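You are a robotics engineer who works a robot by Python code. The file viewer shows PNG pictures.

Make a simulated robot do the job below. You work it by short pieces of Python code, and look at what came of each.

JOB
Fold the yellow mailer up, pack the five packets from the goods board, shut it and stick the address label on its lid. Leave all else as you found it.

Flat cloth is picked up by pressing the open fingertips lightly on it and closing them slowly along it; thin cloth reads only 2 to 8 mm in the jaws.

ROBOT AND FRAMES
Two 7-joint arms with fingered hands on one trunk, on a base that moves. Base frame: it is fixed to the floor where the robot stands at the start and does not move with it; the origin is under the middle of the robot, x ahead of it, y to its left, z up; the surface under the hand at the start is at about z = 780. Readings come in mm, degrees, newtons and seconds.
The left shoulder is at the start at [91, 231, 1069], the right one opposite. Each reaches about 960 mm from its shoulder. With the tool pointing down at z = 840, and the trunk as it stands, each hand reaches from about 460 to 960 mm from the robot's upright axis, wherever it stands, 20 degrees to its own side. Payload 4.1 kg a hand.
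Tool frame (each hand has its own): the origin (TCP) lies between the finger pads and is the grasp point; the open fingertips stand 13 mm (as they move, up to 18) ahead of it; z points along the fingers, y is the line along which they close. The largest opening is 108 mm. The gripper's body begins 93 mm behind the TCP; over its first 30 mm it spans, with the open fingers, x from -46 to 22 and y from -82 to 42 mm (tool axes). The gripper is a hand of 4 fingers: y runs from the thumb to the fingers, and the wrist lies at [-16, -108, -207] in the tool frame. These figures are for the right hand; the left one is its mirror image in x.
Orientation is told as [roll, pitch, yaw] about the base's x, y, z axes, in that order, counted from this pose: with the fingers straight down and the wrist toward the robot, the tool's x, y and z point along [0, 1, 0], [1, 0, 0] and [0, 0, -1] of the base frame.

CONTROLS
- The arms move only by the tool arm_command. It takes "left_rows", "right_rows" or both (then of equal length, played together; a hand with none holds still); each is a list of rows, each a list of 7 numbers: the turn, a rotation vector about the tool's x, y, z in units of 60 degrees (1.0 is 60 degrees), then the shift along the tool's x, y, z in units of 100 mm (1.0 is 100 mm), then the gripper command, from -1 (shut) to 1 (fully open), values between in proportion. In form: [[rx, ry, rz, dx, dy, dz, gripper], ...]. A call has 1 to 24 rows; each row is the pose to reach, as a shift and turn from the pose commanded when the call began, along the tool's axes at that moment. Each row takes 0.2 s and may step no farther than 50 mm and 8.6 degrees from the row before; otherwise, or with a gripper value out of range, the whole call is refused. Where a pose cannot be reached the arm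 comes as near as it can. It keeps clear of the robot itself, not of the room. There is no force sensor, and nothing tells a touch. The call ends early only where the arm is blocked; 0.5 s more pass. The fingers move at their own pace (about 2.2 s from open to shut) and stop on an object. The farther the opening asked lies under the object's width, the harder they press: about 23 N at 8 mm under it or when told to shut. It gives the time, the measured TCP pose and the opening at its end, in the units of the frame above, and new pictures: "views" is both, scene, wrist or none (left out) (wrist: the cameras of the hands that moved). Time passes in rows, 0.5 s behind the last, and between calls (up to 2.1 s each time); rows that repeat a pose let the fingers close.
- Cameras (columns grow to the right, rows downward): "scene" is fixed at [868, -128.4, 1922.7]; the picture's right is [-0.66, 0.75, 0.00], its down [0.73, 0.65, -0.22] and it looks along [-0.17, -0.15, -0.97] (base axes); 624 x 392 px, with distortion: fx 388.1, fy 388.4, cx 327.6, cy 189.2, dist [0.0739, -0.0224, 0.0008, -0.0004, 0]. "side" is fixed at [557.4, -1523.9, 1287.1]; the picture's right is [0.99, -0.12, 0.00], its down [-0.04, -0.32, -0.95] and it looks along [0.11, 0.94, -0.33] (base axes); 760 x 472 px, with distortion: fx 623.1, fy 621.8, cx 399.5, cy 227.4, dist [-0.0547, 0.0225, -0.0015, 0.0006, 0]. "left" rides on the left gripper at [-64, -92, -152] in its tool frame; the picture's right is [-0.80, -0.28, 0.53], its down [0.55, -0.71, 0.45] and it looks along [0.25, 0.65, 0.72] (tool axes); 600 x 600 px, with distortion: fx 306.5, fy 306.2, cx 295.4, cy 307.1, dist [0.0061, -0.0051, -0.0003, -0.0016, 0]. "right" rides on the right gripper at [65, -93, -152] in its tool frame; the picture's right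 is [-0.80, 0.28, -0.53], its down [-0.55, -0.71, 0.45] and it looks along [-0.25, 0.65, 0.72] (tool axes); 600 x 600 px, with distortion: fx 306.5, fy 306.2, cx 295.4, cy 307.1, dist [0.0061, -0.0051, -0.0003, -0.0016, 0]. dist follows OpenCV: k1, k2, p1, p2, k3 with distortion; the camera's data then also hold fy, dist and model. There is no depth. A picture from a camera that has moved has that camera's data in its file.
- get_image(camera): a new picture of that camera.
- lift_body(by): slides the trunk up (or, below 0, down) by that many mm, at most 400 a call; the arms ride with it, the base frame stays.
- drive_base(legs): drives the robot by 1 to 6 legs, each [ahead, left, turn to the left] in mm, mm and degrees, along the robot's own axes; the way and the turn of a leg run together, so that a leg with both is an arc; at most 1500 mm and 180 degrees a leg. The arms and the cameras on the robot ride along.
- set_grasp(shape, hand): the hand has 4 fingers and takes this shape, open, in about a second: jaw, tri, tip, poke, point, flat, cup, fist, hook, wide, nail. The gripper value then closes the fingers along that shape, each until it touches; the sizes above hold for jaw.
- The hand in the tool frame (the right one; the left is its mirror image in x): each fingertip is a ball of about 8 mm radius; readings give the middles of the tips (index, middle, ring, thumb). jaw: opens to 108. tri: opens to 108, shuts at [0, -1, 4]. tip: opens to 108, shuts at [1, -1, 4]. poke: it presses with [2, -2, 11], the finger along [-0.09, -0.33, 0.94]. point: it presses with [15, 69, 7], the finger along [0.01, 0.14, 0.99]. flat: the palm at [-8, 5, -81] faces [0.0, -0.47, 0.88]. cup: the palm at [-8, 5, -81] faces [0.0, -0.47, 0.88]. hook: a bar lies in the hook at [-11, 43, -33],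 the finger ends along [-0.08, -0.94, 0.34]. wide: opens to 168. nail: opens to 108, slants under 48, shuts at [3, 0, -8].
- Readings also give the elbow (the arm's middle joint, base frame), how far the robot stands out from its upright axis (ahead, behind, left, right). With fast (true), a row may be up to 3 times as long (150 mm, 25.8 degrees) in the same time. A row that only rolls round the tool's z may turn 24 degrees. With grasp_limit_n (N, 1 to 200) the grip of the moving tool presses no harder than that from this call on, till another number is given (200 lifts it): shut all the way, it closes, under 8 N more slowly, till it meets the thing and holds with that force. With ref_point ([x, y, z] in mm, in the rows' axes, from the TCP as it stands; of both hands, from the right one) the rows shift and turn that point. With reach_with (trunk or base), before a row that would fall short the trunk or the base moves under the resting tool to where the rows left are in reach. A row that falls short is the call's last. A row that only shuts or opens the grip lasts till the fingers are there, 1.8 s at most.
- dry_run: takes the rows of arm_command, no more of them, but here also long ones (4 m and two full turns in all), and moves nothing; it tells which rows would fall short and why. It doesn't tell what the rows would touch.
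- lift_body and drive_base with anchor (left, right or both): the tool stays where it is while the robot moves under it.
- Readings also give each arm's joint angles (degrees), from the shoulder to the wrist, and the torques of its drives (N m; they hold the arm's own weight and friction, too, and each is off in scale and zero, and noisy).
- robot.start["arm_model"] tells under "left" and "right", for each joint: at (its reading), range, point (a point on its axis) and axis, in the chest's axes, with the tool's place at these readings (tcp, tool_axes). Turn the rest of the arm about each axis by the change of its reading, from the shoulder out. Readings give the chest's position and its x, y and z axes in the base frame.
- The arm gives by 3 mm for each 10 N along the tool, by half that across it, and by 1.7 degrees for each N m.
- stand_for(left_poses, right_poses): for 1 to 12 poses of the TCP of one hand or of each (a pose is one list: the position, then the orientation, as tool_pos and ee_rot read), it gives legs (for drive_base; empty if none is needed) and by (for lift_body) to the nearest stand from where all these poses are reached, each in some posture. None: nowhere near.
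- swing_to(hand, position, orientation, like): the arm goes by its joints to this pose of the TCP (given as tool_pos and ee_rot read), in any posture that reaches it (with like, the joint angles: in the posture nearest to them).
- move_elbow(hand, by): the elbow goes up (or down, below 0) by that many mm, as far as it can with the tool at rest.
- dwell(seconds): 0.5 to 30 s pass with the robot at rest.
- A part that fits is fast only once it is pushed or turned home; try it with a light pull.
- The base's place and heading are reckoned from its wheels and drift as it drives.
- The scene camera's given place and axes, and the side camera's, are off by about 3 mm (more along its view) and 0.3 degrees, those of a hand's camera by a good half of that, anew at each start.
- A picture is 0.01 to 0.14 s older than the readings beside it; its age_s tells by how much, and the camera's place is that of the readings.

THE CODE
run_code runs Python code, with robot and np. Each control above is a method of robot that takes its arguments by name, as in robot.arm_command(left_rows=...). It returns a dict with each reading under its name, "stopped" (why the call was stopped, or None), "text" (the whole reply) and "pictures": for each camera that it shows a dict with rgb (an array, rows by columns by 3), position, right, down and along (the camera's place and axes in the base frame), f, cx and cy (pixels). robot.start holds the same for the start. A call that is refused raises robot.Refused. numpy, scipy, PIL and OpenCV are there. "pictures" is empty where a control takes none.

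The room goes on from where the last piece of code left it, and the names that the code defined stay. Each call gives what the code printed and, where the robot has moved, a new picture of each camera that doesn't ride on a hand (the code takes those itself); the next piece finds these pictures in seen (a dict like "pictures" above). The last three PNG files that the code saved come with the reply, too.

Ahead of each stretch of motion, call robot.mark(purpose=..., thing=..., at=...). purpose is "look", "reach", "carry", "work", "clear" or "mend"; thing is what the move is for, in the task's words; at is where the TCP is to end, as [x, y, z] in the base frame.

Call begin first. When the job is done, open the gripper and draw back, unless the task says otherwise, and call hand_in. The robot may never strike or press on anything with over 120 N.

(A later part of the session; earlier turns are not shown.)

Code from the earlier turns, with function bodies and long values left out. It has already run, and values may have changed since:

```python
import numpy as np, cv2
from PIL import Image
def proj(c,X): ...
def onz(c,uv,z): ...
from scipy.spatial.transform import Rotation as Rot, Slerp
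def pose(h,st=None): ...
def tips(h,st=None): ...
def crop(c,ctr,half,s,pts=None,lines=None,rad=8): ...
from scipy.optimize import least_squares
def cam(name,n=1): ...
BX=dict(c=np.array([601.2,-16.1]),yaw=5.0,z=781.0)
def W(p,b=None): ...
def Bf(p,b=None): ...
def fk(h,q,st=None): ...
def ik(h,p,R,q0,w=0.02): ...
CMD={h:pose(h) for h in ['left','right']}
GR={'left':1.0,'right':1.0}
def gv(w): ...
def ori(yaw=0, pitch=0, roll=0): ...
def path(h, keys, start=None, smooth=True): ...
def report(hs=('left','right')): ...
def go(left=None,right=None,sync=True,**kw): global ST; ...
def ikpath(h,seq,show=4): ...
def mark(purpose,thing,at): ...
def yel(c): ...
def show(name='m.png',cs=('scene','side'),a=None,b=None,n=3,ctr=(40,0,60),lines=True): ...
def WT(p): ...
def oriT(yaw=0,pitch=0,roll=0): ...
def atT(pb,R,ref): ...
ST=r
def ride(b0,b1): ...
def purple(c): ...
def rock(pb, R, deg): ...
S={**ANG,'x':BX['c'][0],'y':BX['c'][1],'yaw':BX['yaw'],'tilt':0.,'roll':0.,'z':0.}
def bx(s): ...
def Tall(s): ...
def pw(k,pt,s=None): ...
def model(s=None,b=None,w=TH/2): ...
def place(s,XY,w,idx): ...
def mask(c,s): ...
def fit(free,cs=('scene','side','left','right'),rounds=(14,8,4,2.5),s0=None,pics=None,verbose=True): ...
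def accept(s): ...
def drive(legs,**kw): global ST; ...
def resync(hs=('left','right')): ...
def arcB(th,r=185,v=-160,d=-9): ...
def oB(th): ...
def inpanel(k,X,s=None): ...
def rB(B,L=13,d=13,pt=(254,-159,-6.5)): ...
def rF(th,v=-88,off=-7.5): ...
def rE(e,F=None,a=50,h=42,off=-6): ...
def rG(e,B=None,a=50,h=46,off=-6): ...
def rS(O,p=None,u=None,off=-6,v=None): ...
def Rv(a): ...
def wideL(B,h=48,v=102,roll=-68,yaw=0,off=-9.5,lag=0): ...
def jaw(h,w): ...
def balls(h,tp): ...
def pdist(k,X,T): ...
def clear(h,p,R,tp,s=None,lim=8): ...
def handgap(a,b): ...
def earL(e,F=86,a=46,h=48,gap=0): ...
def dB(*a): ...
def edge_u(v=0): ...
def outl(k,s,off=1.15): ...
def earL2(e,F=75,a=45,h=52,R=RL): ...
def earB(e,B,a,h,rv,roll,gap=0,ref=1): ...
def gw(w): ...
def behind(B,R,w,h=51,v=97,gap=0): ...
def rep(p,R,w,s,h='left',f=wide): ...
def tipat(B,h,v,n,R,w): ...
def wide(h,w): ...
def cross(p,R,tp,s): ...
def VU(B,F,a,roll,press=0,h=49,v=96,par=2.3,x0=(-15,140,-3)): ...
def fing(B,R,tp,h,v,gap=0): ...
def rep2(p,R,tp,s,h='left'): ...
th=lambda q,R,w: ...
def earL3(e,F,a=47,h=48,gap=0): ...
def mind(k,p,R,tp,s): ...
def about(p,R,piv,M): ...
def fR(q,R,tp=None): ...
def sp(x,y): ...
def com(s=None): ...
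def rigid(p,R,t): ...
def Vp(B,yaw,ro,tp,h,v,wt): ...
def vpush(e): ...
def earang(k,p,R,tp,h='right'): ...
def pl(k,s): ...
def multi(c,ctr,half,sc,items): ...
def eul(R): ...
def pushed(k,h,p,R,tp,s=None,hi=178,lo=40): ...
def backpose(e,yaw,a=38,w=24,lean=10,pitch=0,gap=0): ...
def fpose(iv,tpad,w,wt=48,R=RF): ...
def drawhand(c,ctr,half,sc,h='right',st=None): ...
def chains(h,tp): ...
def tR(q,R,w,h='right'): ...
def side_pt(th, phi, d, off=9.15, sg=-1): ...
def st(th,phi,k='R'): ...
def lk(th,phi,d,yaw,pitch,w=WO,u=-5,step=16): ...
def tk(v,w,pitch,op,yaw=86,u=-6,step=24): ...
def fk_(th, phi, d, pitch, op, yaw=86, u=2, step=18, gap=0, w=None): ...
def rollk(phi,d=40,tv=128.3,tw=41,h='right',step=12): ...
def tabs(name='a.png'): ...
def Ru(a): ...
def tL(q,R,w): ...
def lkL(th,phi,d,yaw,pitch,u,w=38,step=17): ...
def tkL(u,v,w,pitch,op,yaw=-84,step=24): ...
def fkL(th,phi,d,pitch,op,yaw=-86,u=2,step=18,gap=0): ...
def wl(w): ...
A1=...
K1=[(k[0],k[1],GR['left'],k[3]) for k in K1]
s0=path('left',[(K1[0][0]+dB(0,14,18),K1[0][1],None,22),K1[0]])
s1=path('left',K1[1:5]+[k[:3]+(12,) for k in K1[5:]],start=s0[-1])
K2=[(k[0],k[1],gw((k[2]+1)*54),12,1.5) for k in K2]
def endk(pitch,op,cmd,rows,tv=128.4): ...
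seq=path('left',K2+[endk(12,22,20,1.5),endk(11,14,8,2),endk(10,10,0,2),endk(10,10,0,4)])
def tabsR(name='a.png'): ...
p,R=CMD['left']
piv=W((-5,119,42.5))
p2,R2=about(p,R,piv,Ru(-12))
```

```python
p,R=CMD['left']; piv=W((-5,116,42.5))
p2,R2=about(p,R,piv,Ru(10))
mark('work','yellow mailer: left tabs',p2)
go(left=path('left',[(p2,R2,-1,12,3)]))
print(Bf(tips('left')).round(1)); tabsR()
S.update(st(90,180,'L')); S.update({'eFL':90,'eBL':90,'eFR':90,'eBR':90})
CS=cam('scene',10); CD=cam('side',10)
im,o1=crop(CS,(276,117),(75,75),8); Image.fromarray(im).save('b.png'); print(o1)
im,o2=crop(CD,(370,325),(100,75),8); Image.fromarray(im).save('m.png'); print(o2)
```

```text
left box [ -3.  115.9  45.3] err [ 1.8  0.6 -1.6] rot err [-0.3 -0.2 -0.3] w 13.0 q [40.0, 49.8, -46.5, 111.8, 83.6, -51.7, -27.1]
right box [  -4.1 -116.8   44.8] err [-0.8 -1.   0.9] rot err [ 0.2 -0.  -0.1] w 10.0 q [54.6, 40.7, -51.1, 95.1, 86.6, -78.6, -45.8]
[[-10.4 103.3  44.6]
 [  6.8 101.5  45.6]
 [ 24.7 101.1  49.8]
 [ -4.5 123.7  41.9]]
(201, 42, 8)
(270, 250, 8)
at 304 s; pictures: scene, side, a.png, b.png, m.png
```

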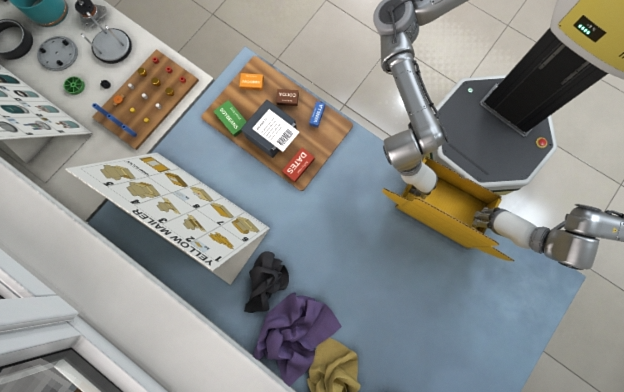

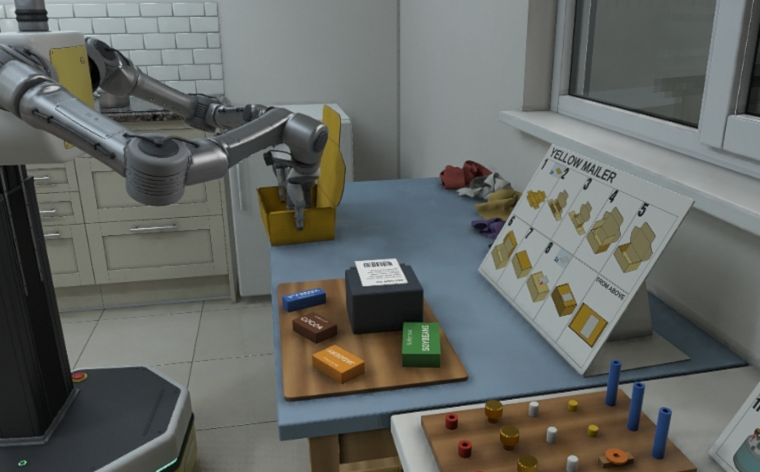

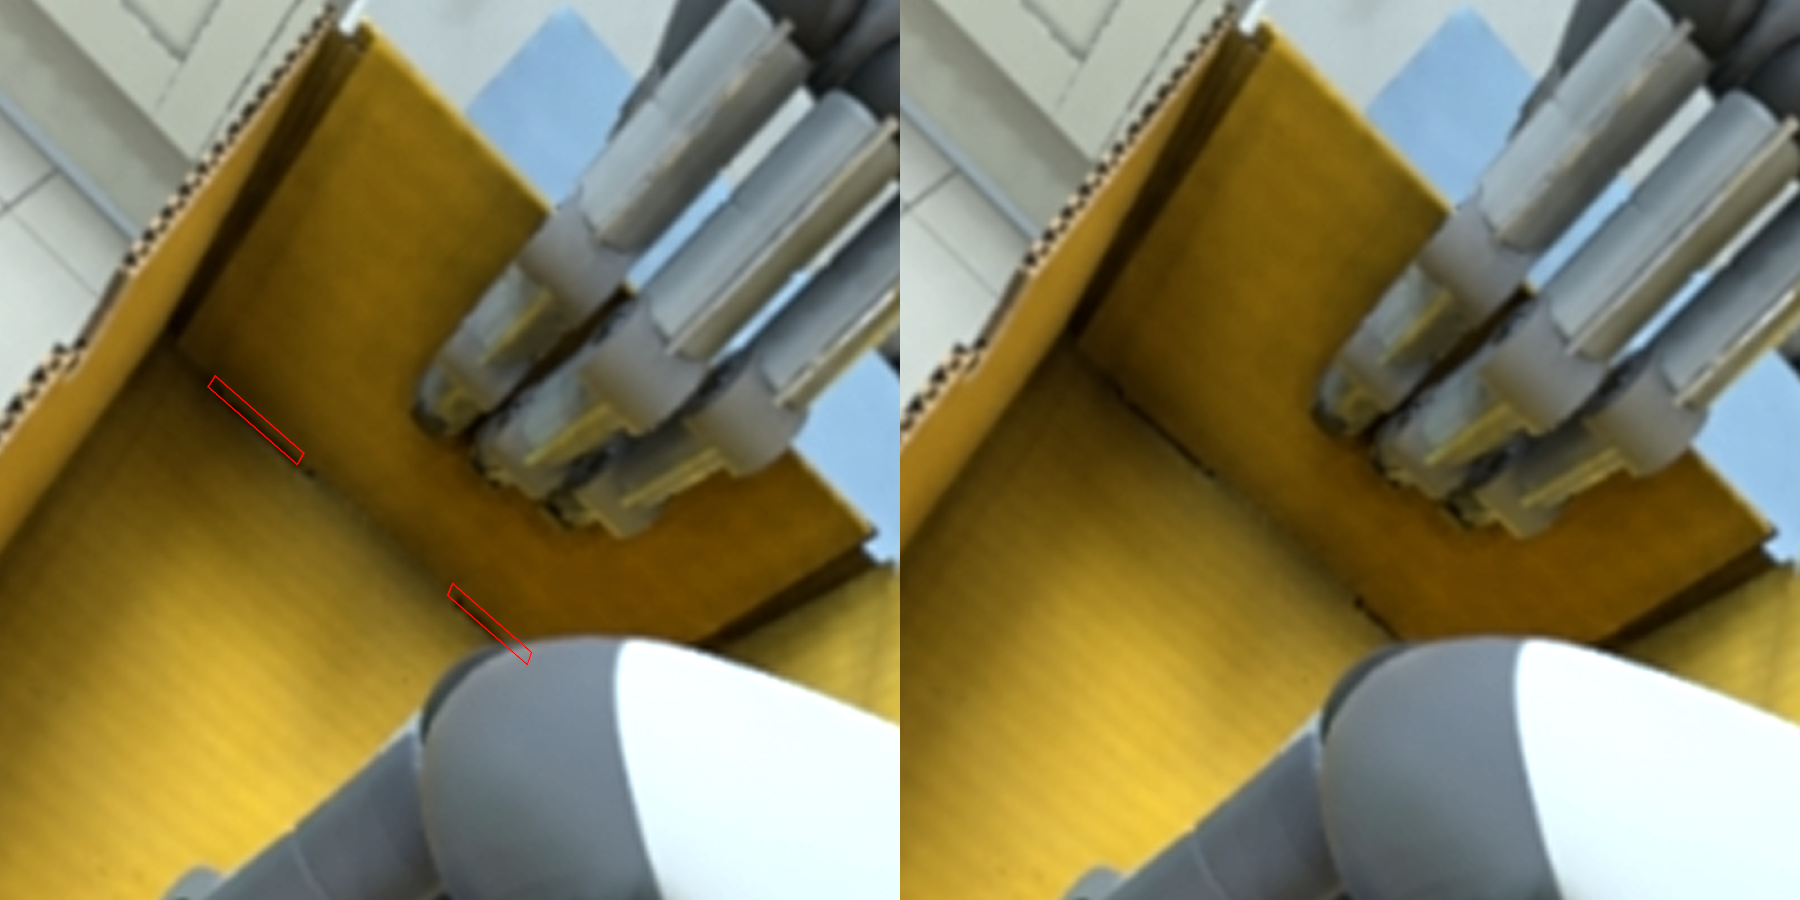

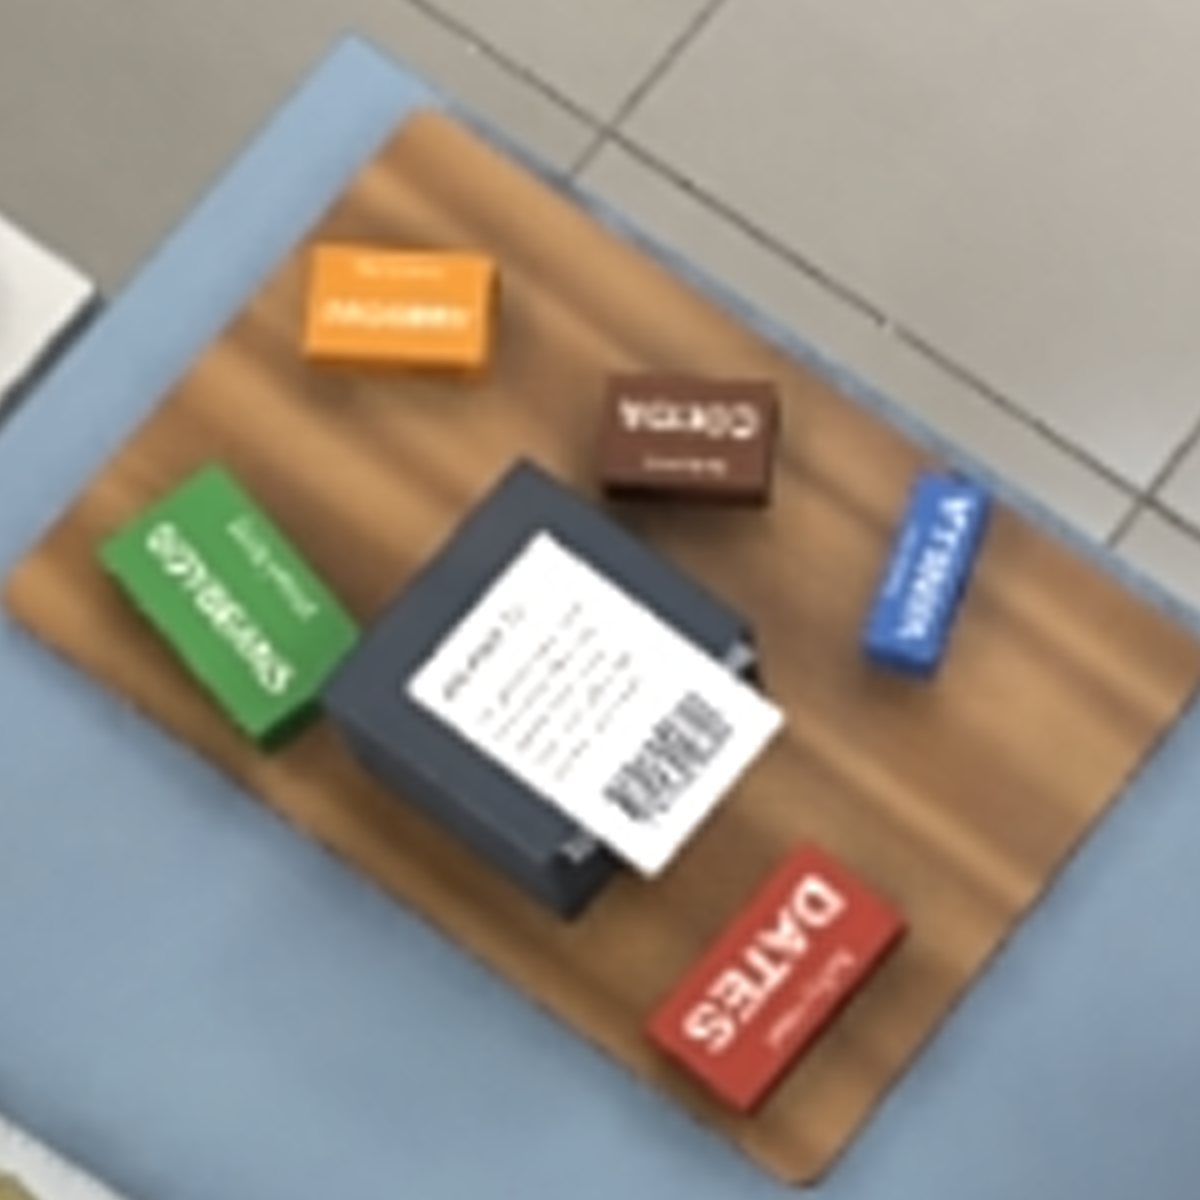

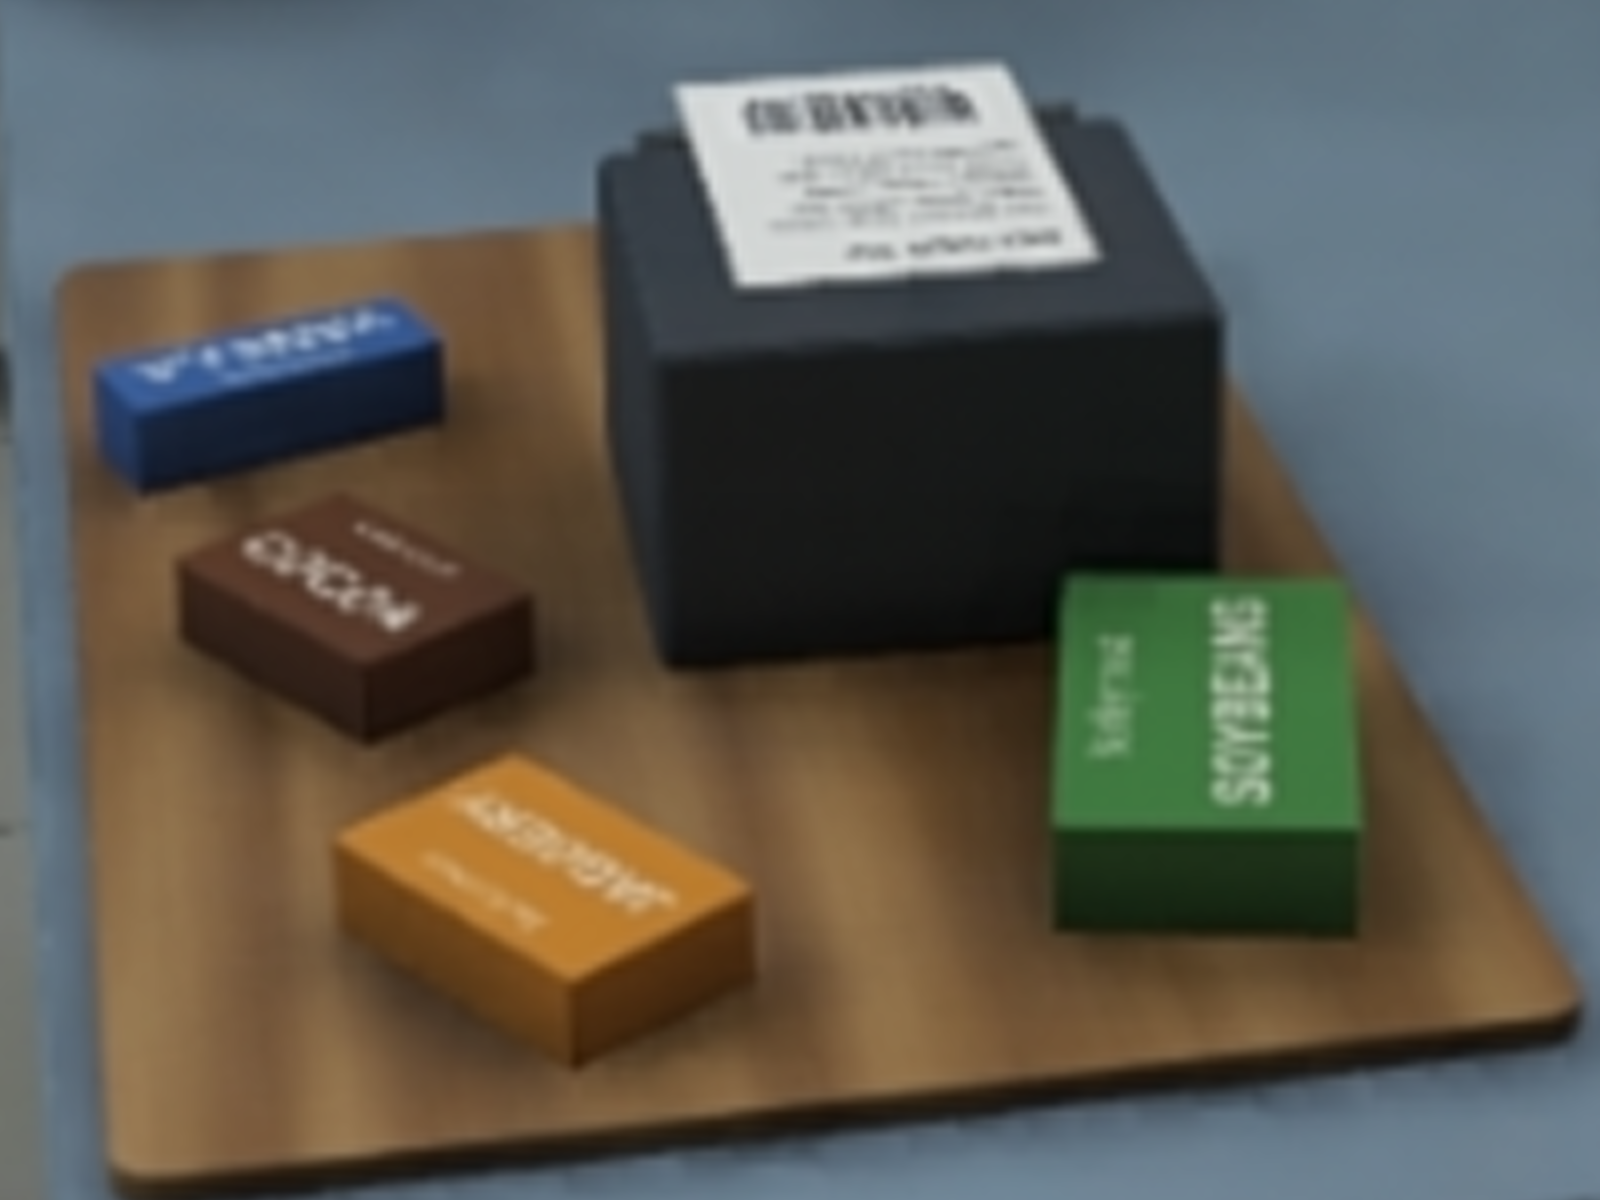

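```python
def corners(x):
    cx,cy,yw,L,Wd,zt,zb=x; c,s=np.cos(np.radians(yw)),np.sin(np.radians(yw))
    return np.array([[cx+a*L/2*c-b*Wd/2*s,cy+a*L/2*s+b*Wd/2*c,z] for z in (zt,zb) for a,b in [(1,1),(1,-1),(-1,-1),(-1,1)]])
OBS={'JAGGERY':([(315,245),(497,250),(487,362),(303,357)],[(335,843),(510,752),(755,888),(572,982)],[(575,1070),(755,972),(340,925)]),
'COCOA':([(610,376),(776,380),(768,487),(602,485)],[(178,568),(337,490),(535,590),(365,660)],[(368,745),(535,668),(182,640)]),
'VANILLA':([(920,472),(992,487),(935,665),(865,650)],[(97,370),(395,295),(443,338),(137,410)],[(143,493),(443,420)]),
'SOYBEANS':([(215,463),(360,632),(258,738),(100,550)],[(1065,575),(1348,580),(1362,828),(1055,826)],[(1057,930),(1357,935)]),
'DATES':([(808,843),(907,922),(742,1105),(648,1022)],[],[]),
'label':([(543,533),(785,715),(650,877),(407,690)],[(672,86),(1003,63),(1102,260),(738,287)],[]),
'disp':([(525,457),(750,630),(555,862),(325,690)],[(600,160),(1120,118),(1224,310),(660,360)],[(665,668)])}
PK={}
for k,(a,b,d) in OBS.items():
    a=np.array(a)/8+[201,42]; b=np.array(b).reshape(-1,2)/8+[270,250]; d=np.array(d).reshape(-1,2)/8+[270,250]
    z0=865 if k in('label','disp') else 811
    X=np.array([onz(CS,q,z0) for q in a]); e=[X[1]-X[0],X[2]-X[1]]; e.sort(key=lambda v:-np.linalg.norm(v))
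    x0=np.array([*X.mean(0)[:2],np.degrees(np.arctan2(e[0][1],e[0][0])),np.linalg.norm(e[0]),np.linalg.norm(e[1]),z0,788.])
    C=corners(x0); near=lambda c,q,P:[int(np.linalg.norm(proj(c,P)-u,axis=1).argmin()) for u in q]
    ia,ib,id_=near(CS,a,C[:4]),near(CD,b,C[:4]),near(CD,d,C[4:])
    def f(x):
        C=corners(x); r=[(proj(CS,C[ia])-a).ravel(),[(x[5]-z0)*0.02,(x[6]-788)*0.02]]
        if len(b): r.append((proj(CD,C[ib])-b).ravel())
        if len(d): r.append((proj(CD,C[4:][id_])-d).ravel())
        return np.concatenate(r)
    r=least_squares(f,x0); PK[k]=r.x; print(k,r.x.round(1),'res',np.abs(r.fun).max().round(2))
print([onz(CS,np.array(q)/8+[201,42],788).round(0) for q in [(425,103),(0,595),(800,1195)]])
im,_=crop(CS,proj(CS,np.r_[PK['DATES'][:2],800]),(25,25),24,None,[corners(PK['DATES'])[[0,1,2,3,0,4,5,6,7,4]]]); Image.fromarray(im).save('a.png')
```

```text
JAGGERY [ 566.4 -707.4  128.7   69.2   44.4  806.9  788.6] res 0.89
COCOA [ 531.  -586.7  129.4   63.    44.2  806.8  788.3] res 0.71
VANILLA [ 511.8 -478.7   24.9   74.6   26.5  808.9  788.4] res 0.52
SOYBEANS [ 697.5 -668.8   81.6   97.1   56.8  812.   788.6] res 1.32
DATES [ 671.  -413.1    1.    92.2   48.2  811.   788. ] res 0.23
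label [ 647.9 -517.1   93.6  114.1   77.1  863.2  788. ] res 0.28
disp [ 649.7 -545.5    3.8  116.7  107.2  860.3  789.6] res 0.69
[array([ 490., -770.,  788.]), array([ 753., -747.,  788.]), array([ 726., -354.,  788.])]
at 304 s; pictures: a.png
```

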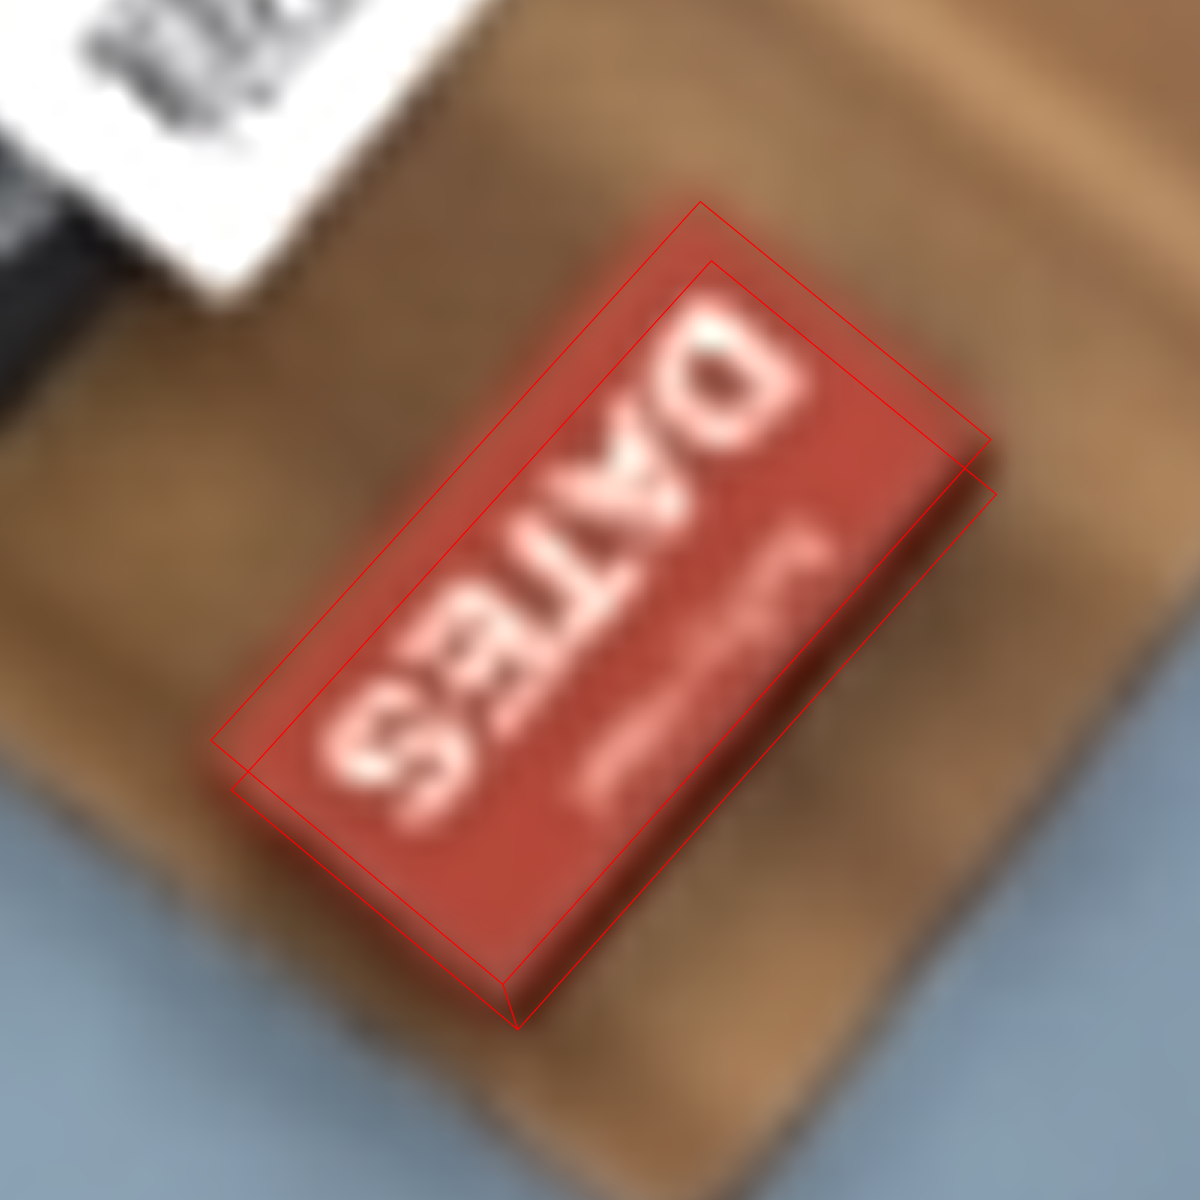

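```python
def oriW(yaw,pitch=0,roll=0): return ori(yaw-BX['yaw'],pitch,roll)
def chk(D,verbose=True):
    D=np.r_[D,0.]; qr=np.array(ST['right_joint angles']); ql=np.array(ST['left_joint angles'])
    def run(h,q,items):
        p0,R0_=fk(h,q)[:2]
        for nm,p,R in items:
            sl=Slerp([0,1],Rot.from_matrix([R0_,R]))
            for t in np.linspace(0,1,6)[1:]: q,e=ik(h,p0+(p-p0)*t,sl(t).as_matrix(),q)
            p0,R0_=p,R; print(h[0],nm,q.round(0),'err %.1f'%e,'elbow',(fk(h,q)[2][3]+D).round(0))
    wp=lambda x,y,z:np.array([x,y,z],float)-D
    run('right',qr,[('SOY',wp(697,-669,801),oriW(-8)),('put',W((0,12,15)),ori(0)),('DATES',wp(671,-405,801),oriW(1)),('put',W((0,-57,15)),ori(0)),('JAG',wp(566,-707,800),oriW(-51)),('put',W((0,35,40)),ori(0)),('COCOA',wp(531,-587,800),oriW(-51)),('put',W((0,-57,40)),ori(0)),('VAN',wp(512,-479,800),oriW(25)),('put',W((0,-15,40)),ori(0)),
       ('flap0',W((135,-150,122)),ori(0,0,80)),('flap1',W((85,-52,170)),ori(0,0,80)),('mid',wp(600,-330,950),oriW(-20,40)),('label',wp(646,-472,863),oriW(-86,60)),('lay',W((-50,0,100)),ori(0,50))])
    run('left',ql,[('flap0',W((135,150,122)),ori(0,0,-80)),('flap1',W((85,52,170)),ori(0,0,-80)),('tuck0',W((130,20,260)),ori(0,-25)),('tuck1',W((75,20,215)),ori(0,-25)),('shut',W((-60,20,85)),ori(0,45))])
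chk((125,0))
```

```text
r SOY [ 37.  61. -32.  57.  68. -47.   3.] err 0.0 elbow [ 272. -541. 1052.]
r put [ 38.  19. -55. 106.  12. -87.  58.] err 0.0 elbow [ 331. -311.  900.]
r DATES [ 26.  54. -31.  99.  39. -62.  36.] err 0.0 elbow [ 238. -525.  984.]
r put [ 35.  27. -50. 109.  16. -84.  54.] err 0.0 elbow [ 315. -361.  905.]
r JAG [ 11.  60.  -9.  84.  30. -68.  59.] err 0.0 elbow [ 152. -562.  992.]
r put [ 40.  16. -54. 107.  12. -91.  58.] err 0.0 elbow [ 342. -289.  905.]
r COCOA [  4.  53.  -7. 106.  19. -84.  68.] err 0.0 elbow [ 117. -537.  944.]
r put [ 35.  25. -46. 111.  16. -88.  51.] err 0.0 elbow [ 317. -351.  902.]
r VAN [ -2.  72. -13. 114.  67. -47.   1.] err 0.0 elbow [  85. -598. 1052.]
r put [ 36.  18. -47. 109.  12. -91.  50.] err 0.0 elbow [ 319. -309.  889.]
r flap0 [ 41.  18.   5.  63.  90. -68.  14.] err 0.0 elbow [ 355. -325.  928.]
r flap1 [ 31.  13.  -2.  92.  77. -62.  35.] err 0.0 elbow [ 302. -299.  874.]
r mid [  8.  22. -15. 127. -28. -70.  44.] err 0.0 elbow [ 152. -369.  826.]
r label [ 29.  13. -11.  60. -78. -97.  94.] err 0.0 elbow [ 287. -298.  863.]
r lay [ 11.  20. -53. 115. -54. -54.  70.] err 0.0 elbow [ 163. -341.  819.]
l flap0 [ 21.  36. -21. 100.  70. -25.  57.] err 0.0 elbow [237. 445. 893.]
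l flap1 [ 20.  19. -19. 110.  40. -38.  74.] err 0.0 elbow [236. 349. 844.]
l tuck0 [  81.   23.  -48.   70.   63. -105.   65.] err 0.0 elbow [ 472.  260. 1158.]
l tuck1 [  76.   28.  -54.   87.   67. -103.   78.] err 0.0 elbow [ 464.  301. 1134.]
l shut [  49.   20.  -93.  110.  -32. -115.  102.] err 0.0 elbow [375. 303. 938.]
at 304 s; pictures: none, as the robot has not moved
```

```python
mark('carry','yellow mailer',CMD['right'][0]+[125,0,0])
old={h:pose(h)[0] for h in CMD}
drive([[125,0,0]])
d=np.mean([pose(h)[0]-old[h] for h in CMD],0)
accept({'x':S['x']+d[0],'y':S['y']+d[1]})
accept(fit(['x','y','yaw','F','B','L'],rounds=(12,8,4,2.5)))
report(); print(Bf(tips('left')).round(1),Bf(tips('right')).round(1))
show('m.png',cs=('scene','side','left','right'),ctr=(0,0,60))
```

```text
None [-0.6, -0.2, -0.4] [2.1, 1.5, 1174.8]
moved [124.7   -2.65   0.  ] -0.14999998730759748
left box [119.3  90.3  45.5] err [ 2.   0.8 -1.4] rot err [-0.2 -0.1 -0.3] w 12.2 q [39.9, 49.8, -46.5, 111.7, 83.6, -51.7, -27.1]
right box [ 117.6 -142.9   45.7] err [-1.1 -1.2  1.8] rot err [ 0.2 -0.  -0.1] w 10.0 q [54.6, 40.7, -51.1, 95.1, 86.6, -78.6, -45.8]
x=606.6(0.2) y=-13.5(0.2) yaw=10.4(0.1) F=85.6(0.2) B=82.7(0.2) L=2.5(0.4) n [273, 288, 148, 149] res 0.56
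left box [ -5.3 116.8  45.5] err [ 2.   0.8 -1.4] rot err [-0.2 -0.1 -0.3] w 12.2 q [39.9, 49.8, -46.5, 111.7, 83.6, -51.7, -27.1]
right box [  -5.4 -116.4   45.7] err [-1.1 -1.2  1.8] rot err [ 0.2 -0.  -0.1] w 10.0 q [54.6, 40.7, -51.1, 95.1, 86.6, -78.6, -45.8]
[[-14.4 105.   44.9]
 [  4.5 102.4  45.8]
 [ 22.4 102.   50. ]
 [ -6.9 124.5  42.1]] [[ -14.2 -105.7   40.1]
 [   4.5 -104.6   40.6]
 [  21.1 -105.5   45.9]
 [  -6.2 -124.8   46.7]]
at 306 s; pictures: scene, side, m.png
```

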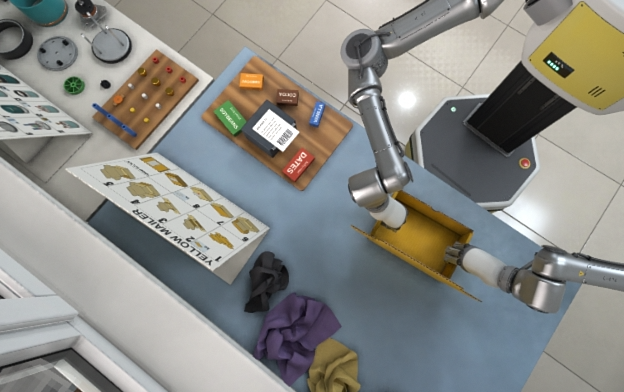

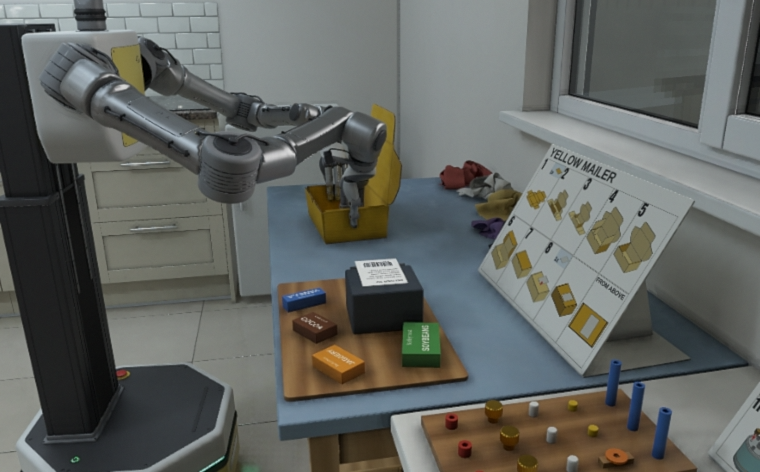

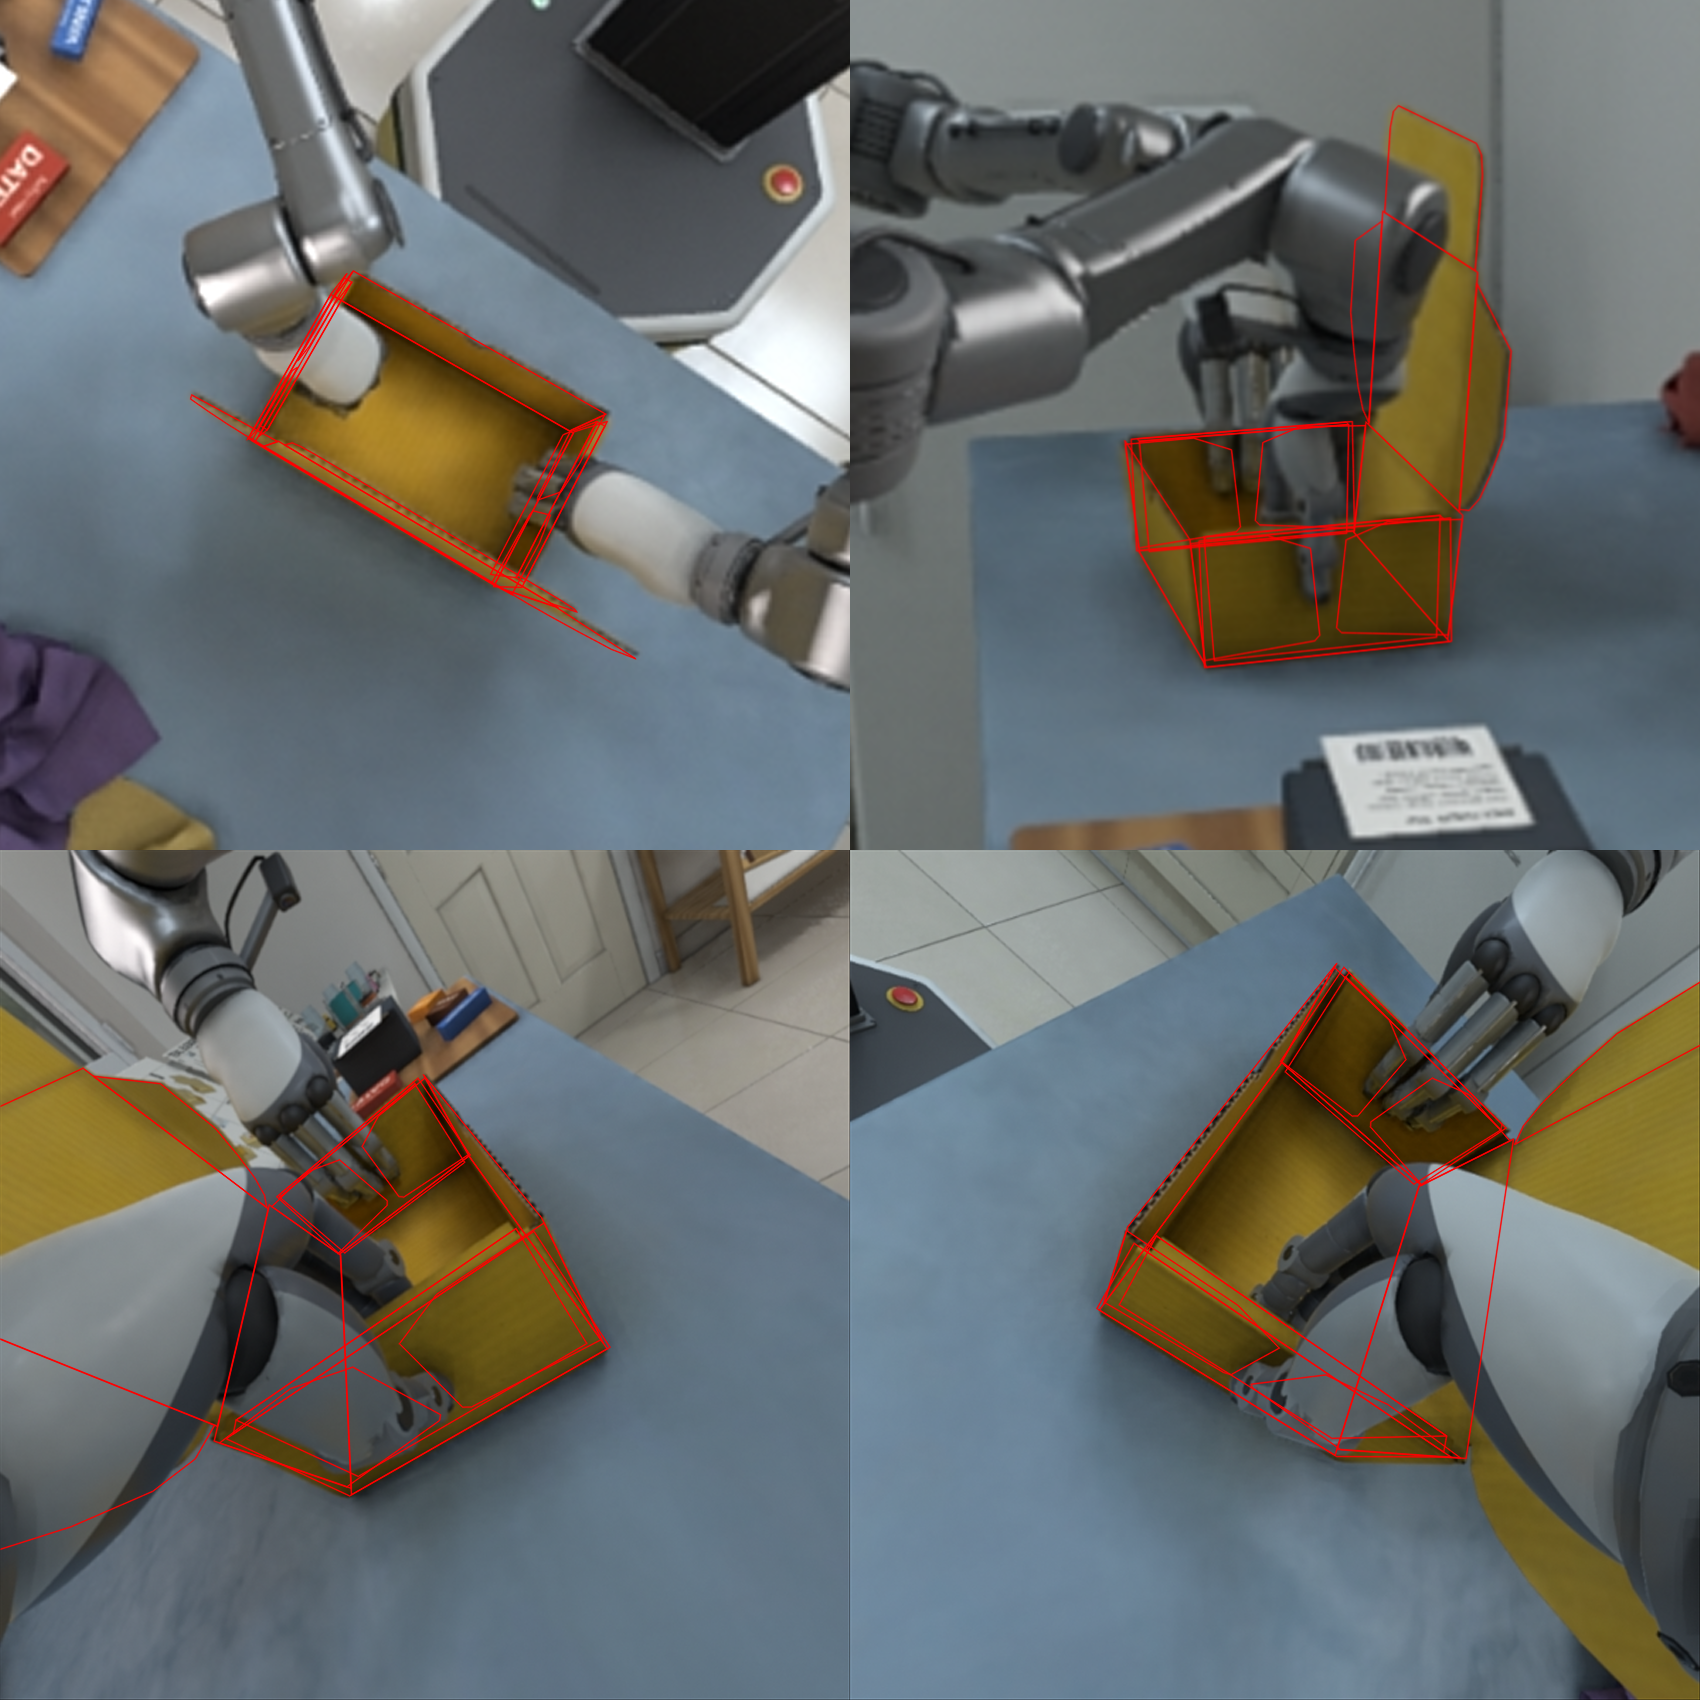

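```python
s1=fit(['x','y','yaw','F','B','L'],cs=('scene','side'),rounds=(4,2.5)); s2=fit(['x','y','yaw','F','B','L'],cs=('left','right'),rounds=(4,2.5))
p,R=CMD['right']
mark('clear','yellow mailer: right side wall',p)
go(right=path('right',[(p+dB(0,0,1),R,gv(36),10,3)]))
print(Bf(tips('right')).round(1))
c=cam('left',6); im,_=crop(c,proj(c,W((0,-112,35))),(80,70),8); Image.fromarray(np.clip(im.astype(float)*1.5,0,255).astype(np.uint8)).save('a.png')
```

```text
x=606.4(0.2) y=-12.8(0.3) yaw=10.5(0.1) F=84.9(0.3) B=82.9(0.3) L=2.2(0.4) n [274, 286] res 0.51
x=606.8(0.4) y=-13.7(0.2) yaw=10.4(0.1) F=85.8(0.3) B=82.2(0.6) L=3.4(0.9) n [148, 153] res 0.57
left box [ -5.5 115.9  46.2] err [ 1.9 -0.1 -0.7] rot err [-0.2 -0.  -0.3] w 10.9 q [40.0, 49.7, -46.6, 111.8, 83.5, -51.7, -26.9]
right box [  -4.8 -115.4   45.6] err [-0.5 -0.2  0.7] rot err [ 0.2 -0.  -0.1] w 37.1 q [54.6, 40.7, -51.1, 95.3, 86.5, -78.5, -45.6]
[[ -13.   -90.5   37. ]
 [   4.2  -90.4   37.6]
 [  21.9  -89.7   40.7]
 [  -2.6 -141.3   47.1]]
at 309 s; pictures: scene, side, a.png
```

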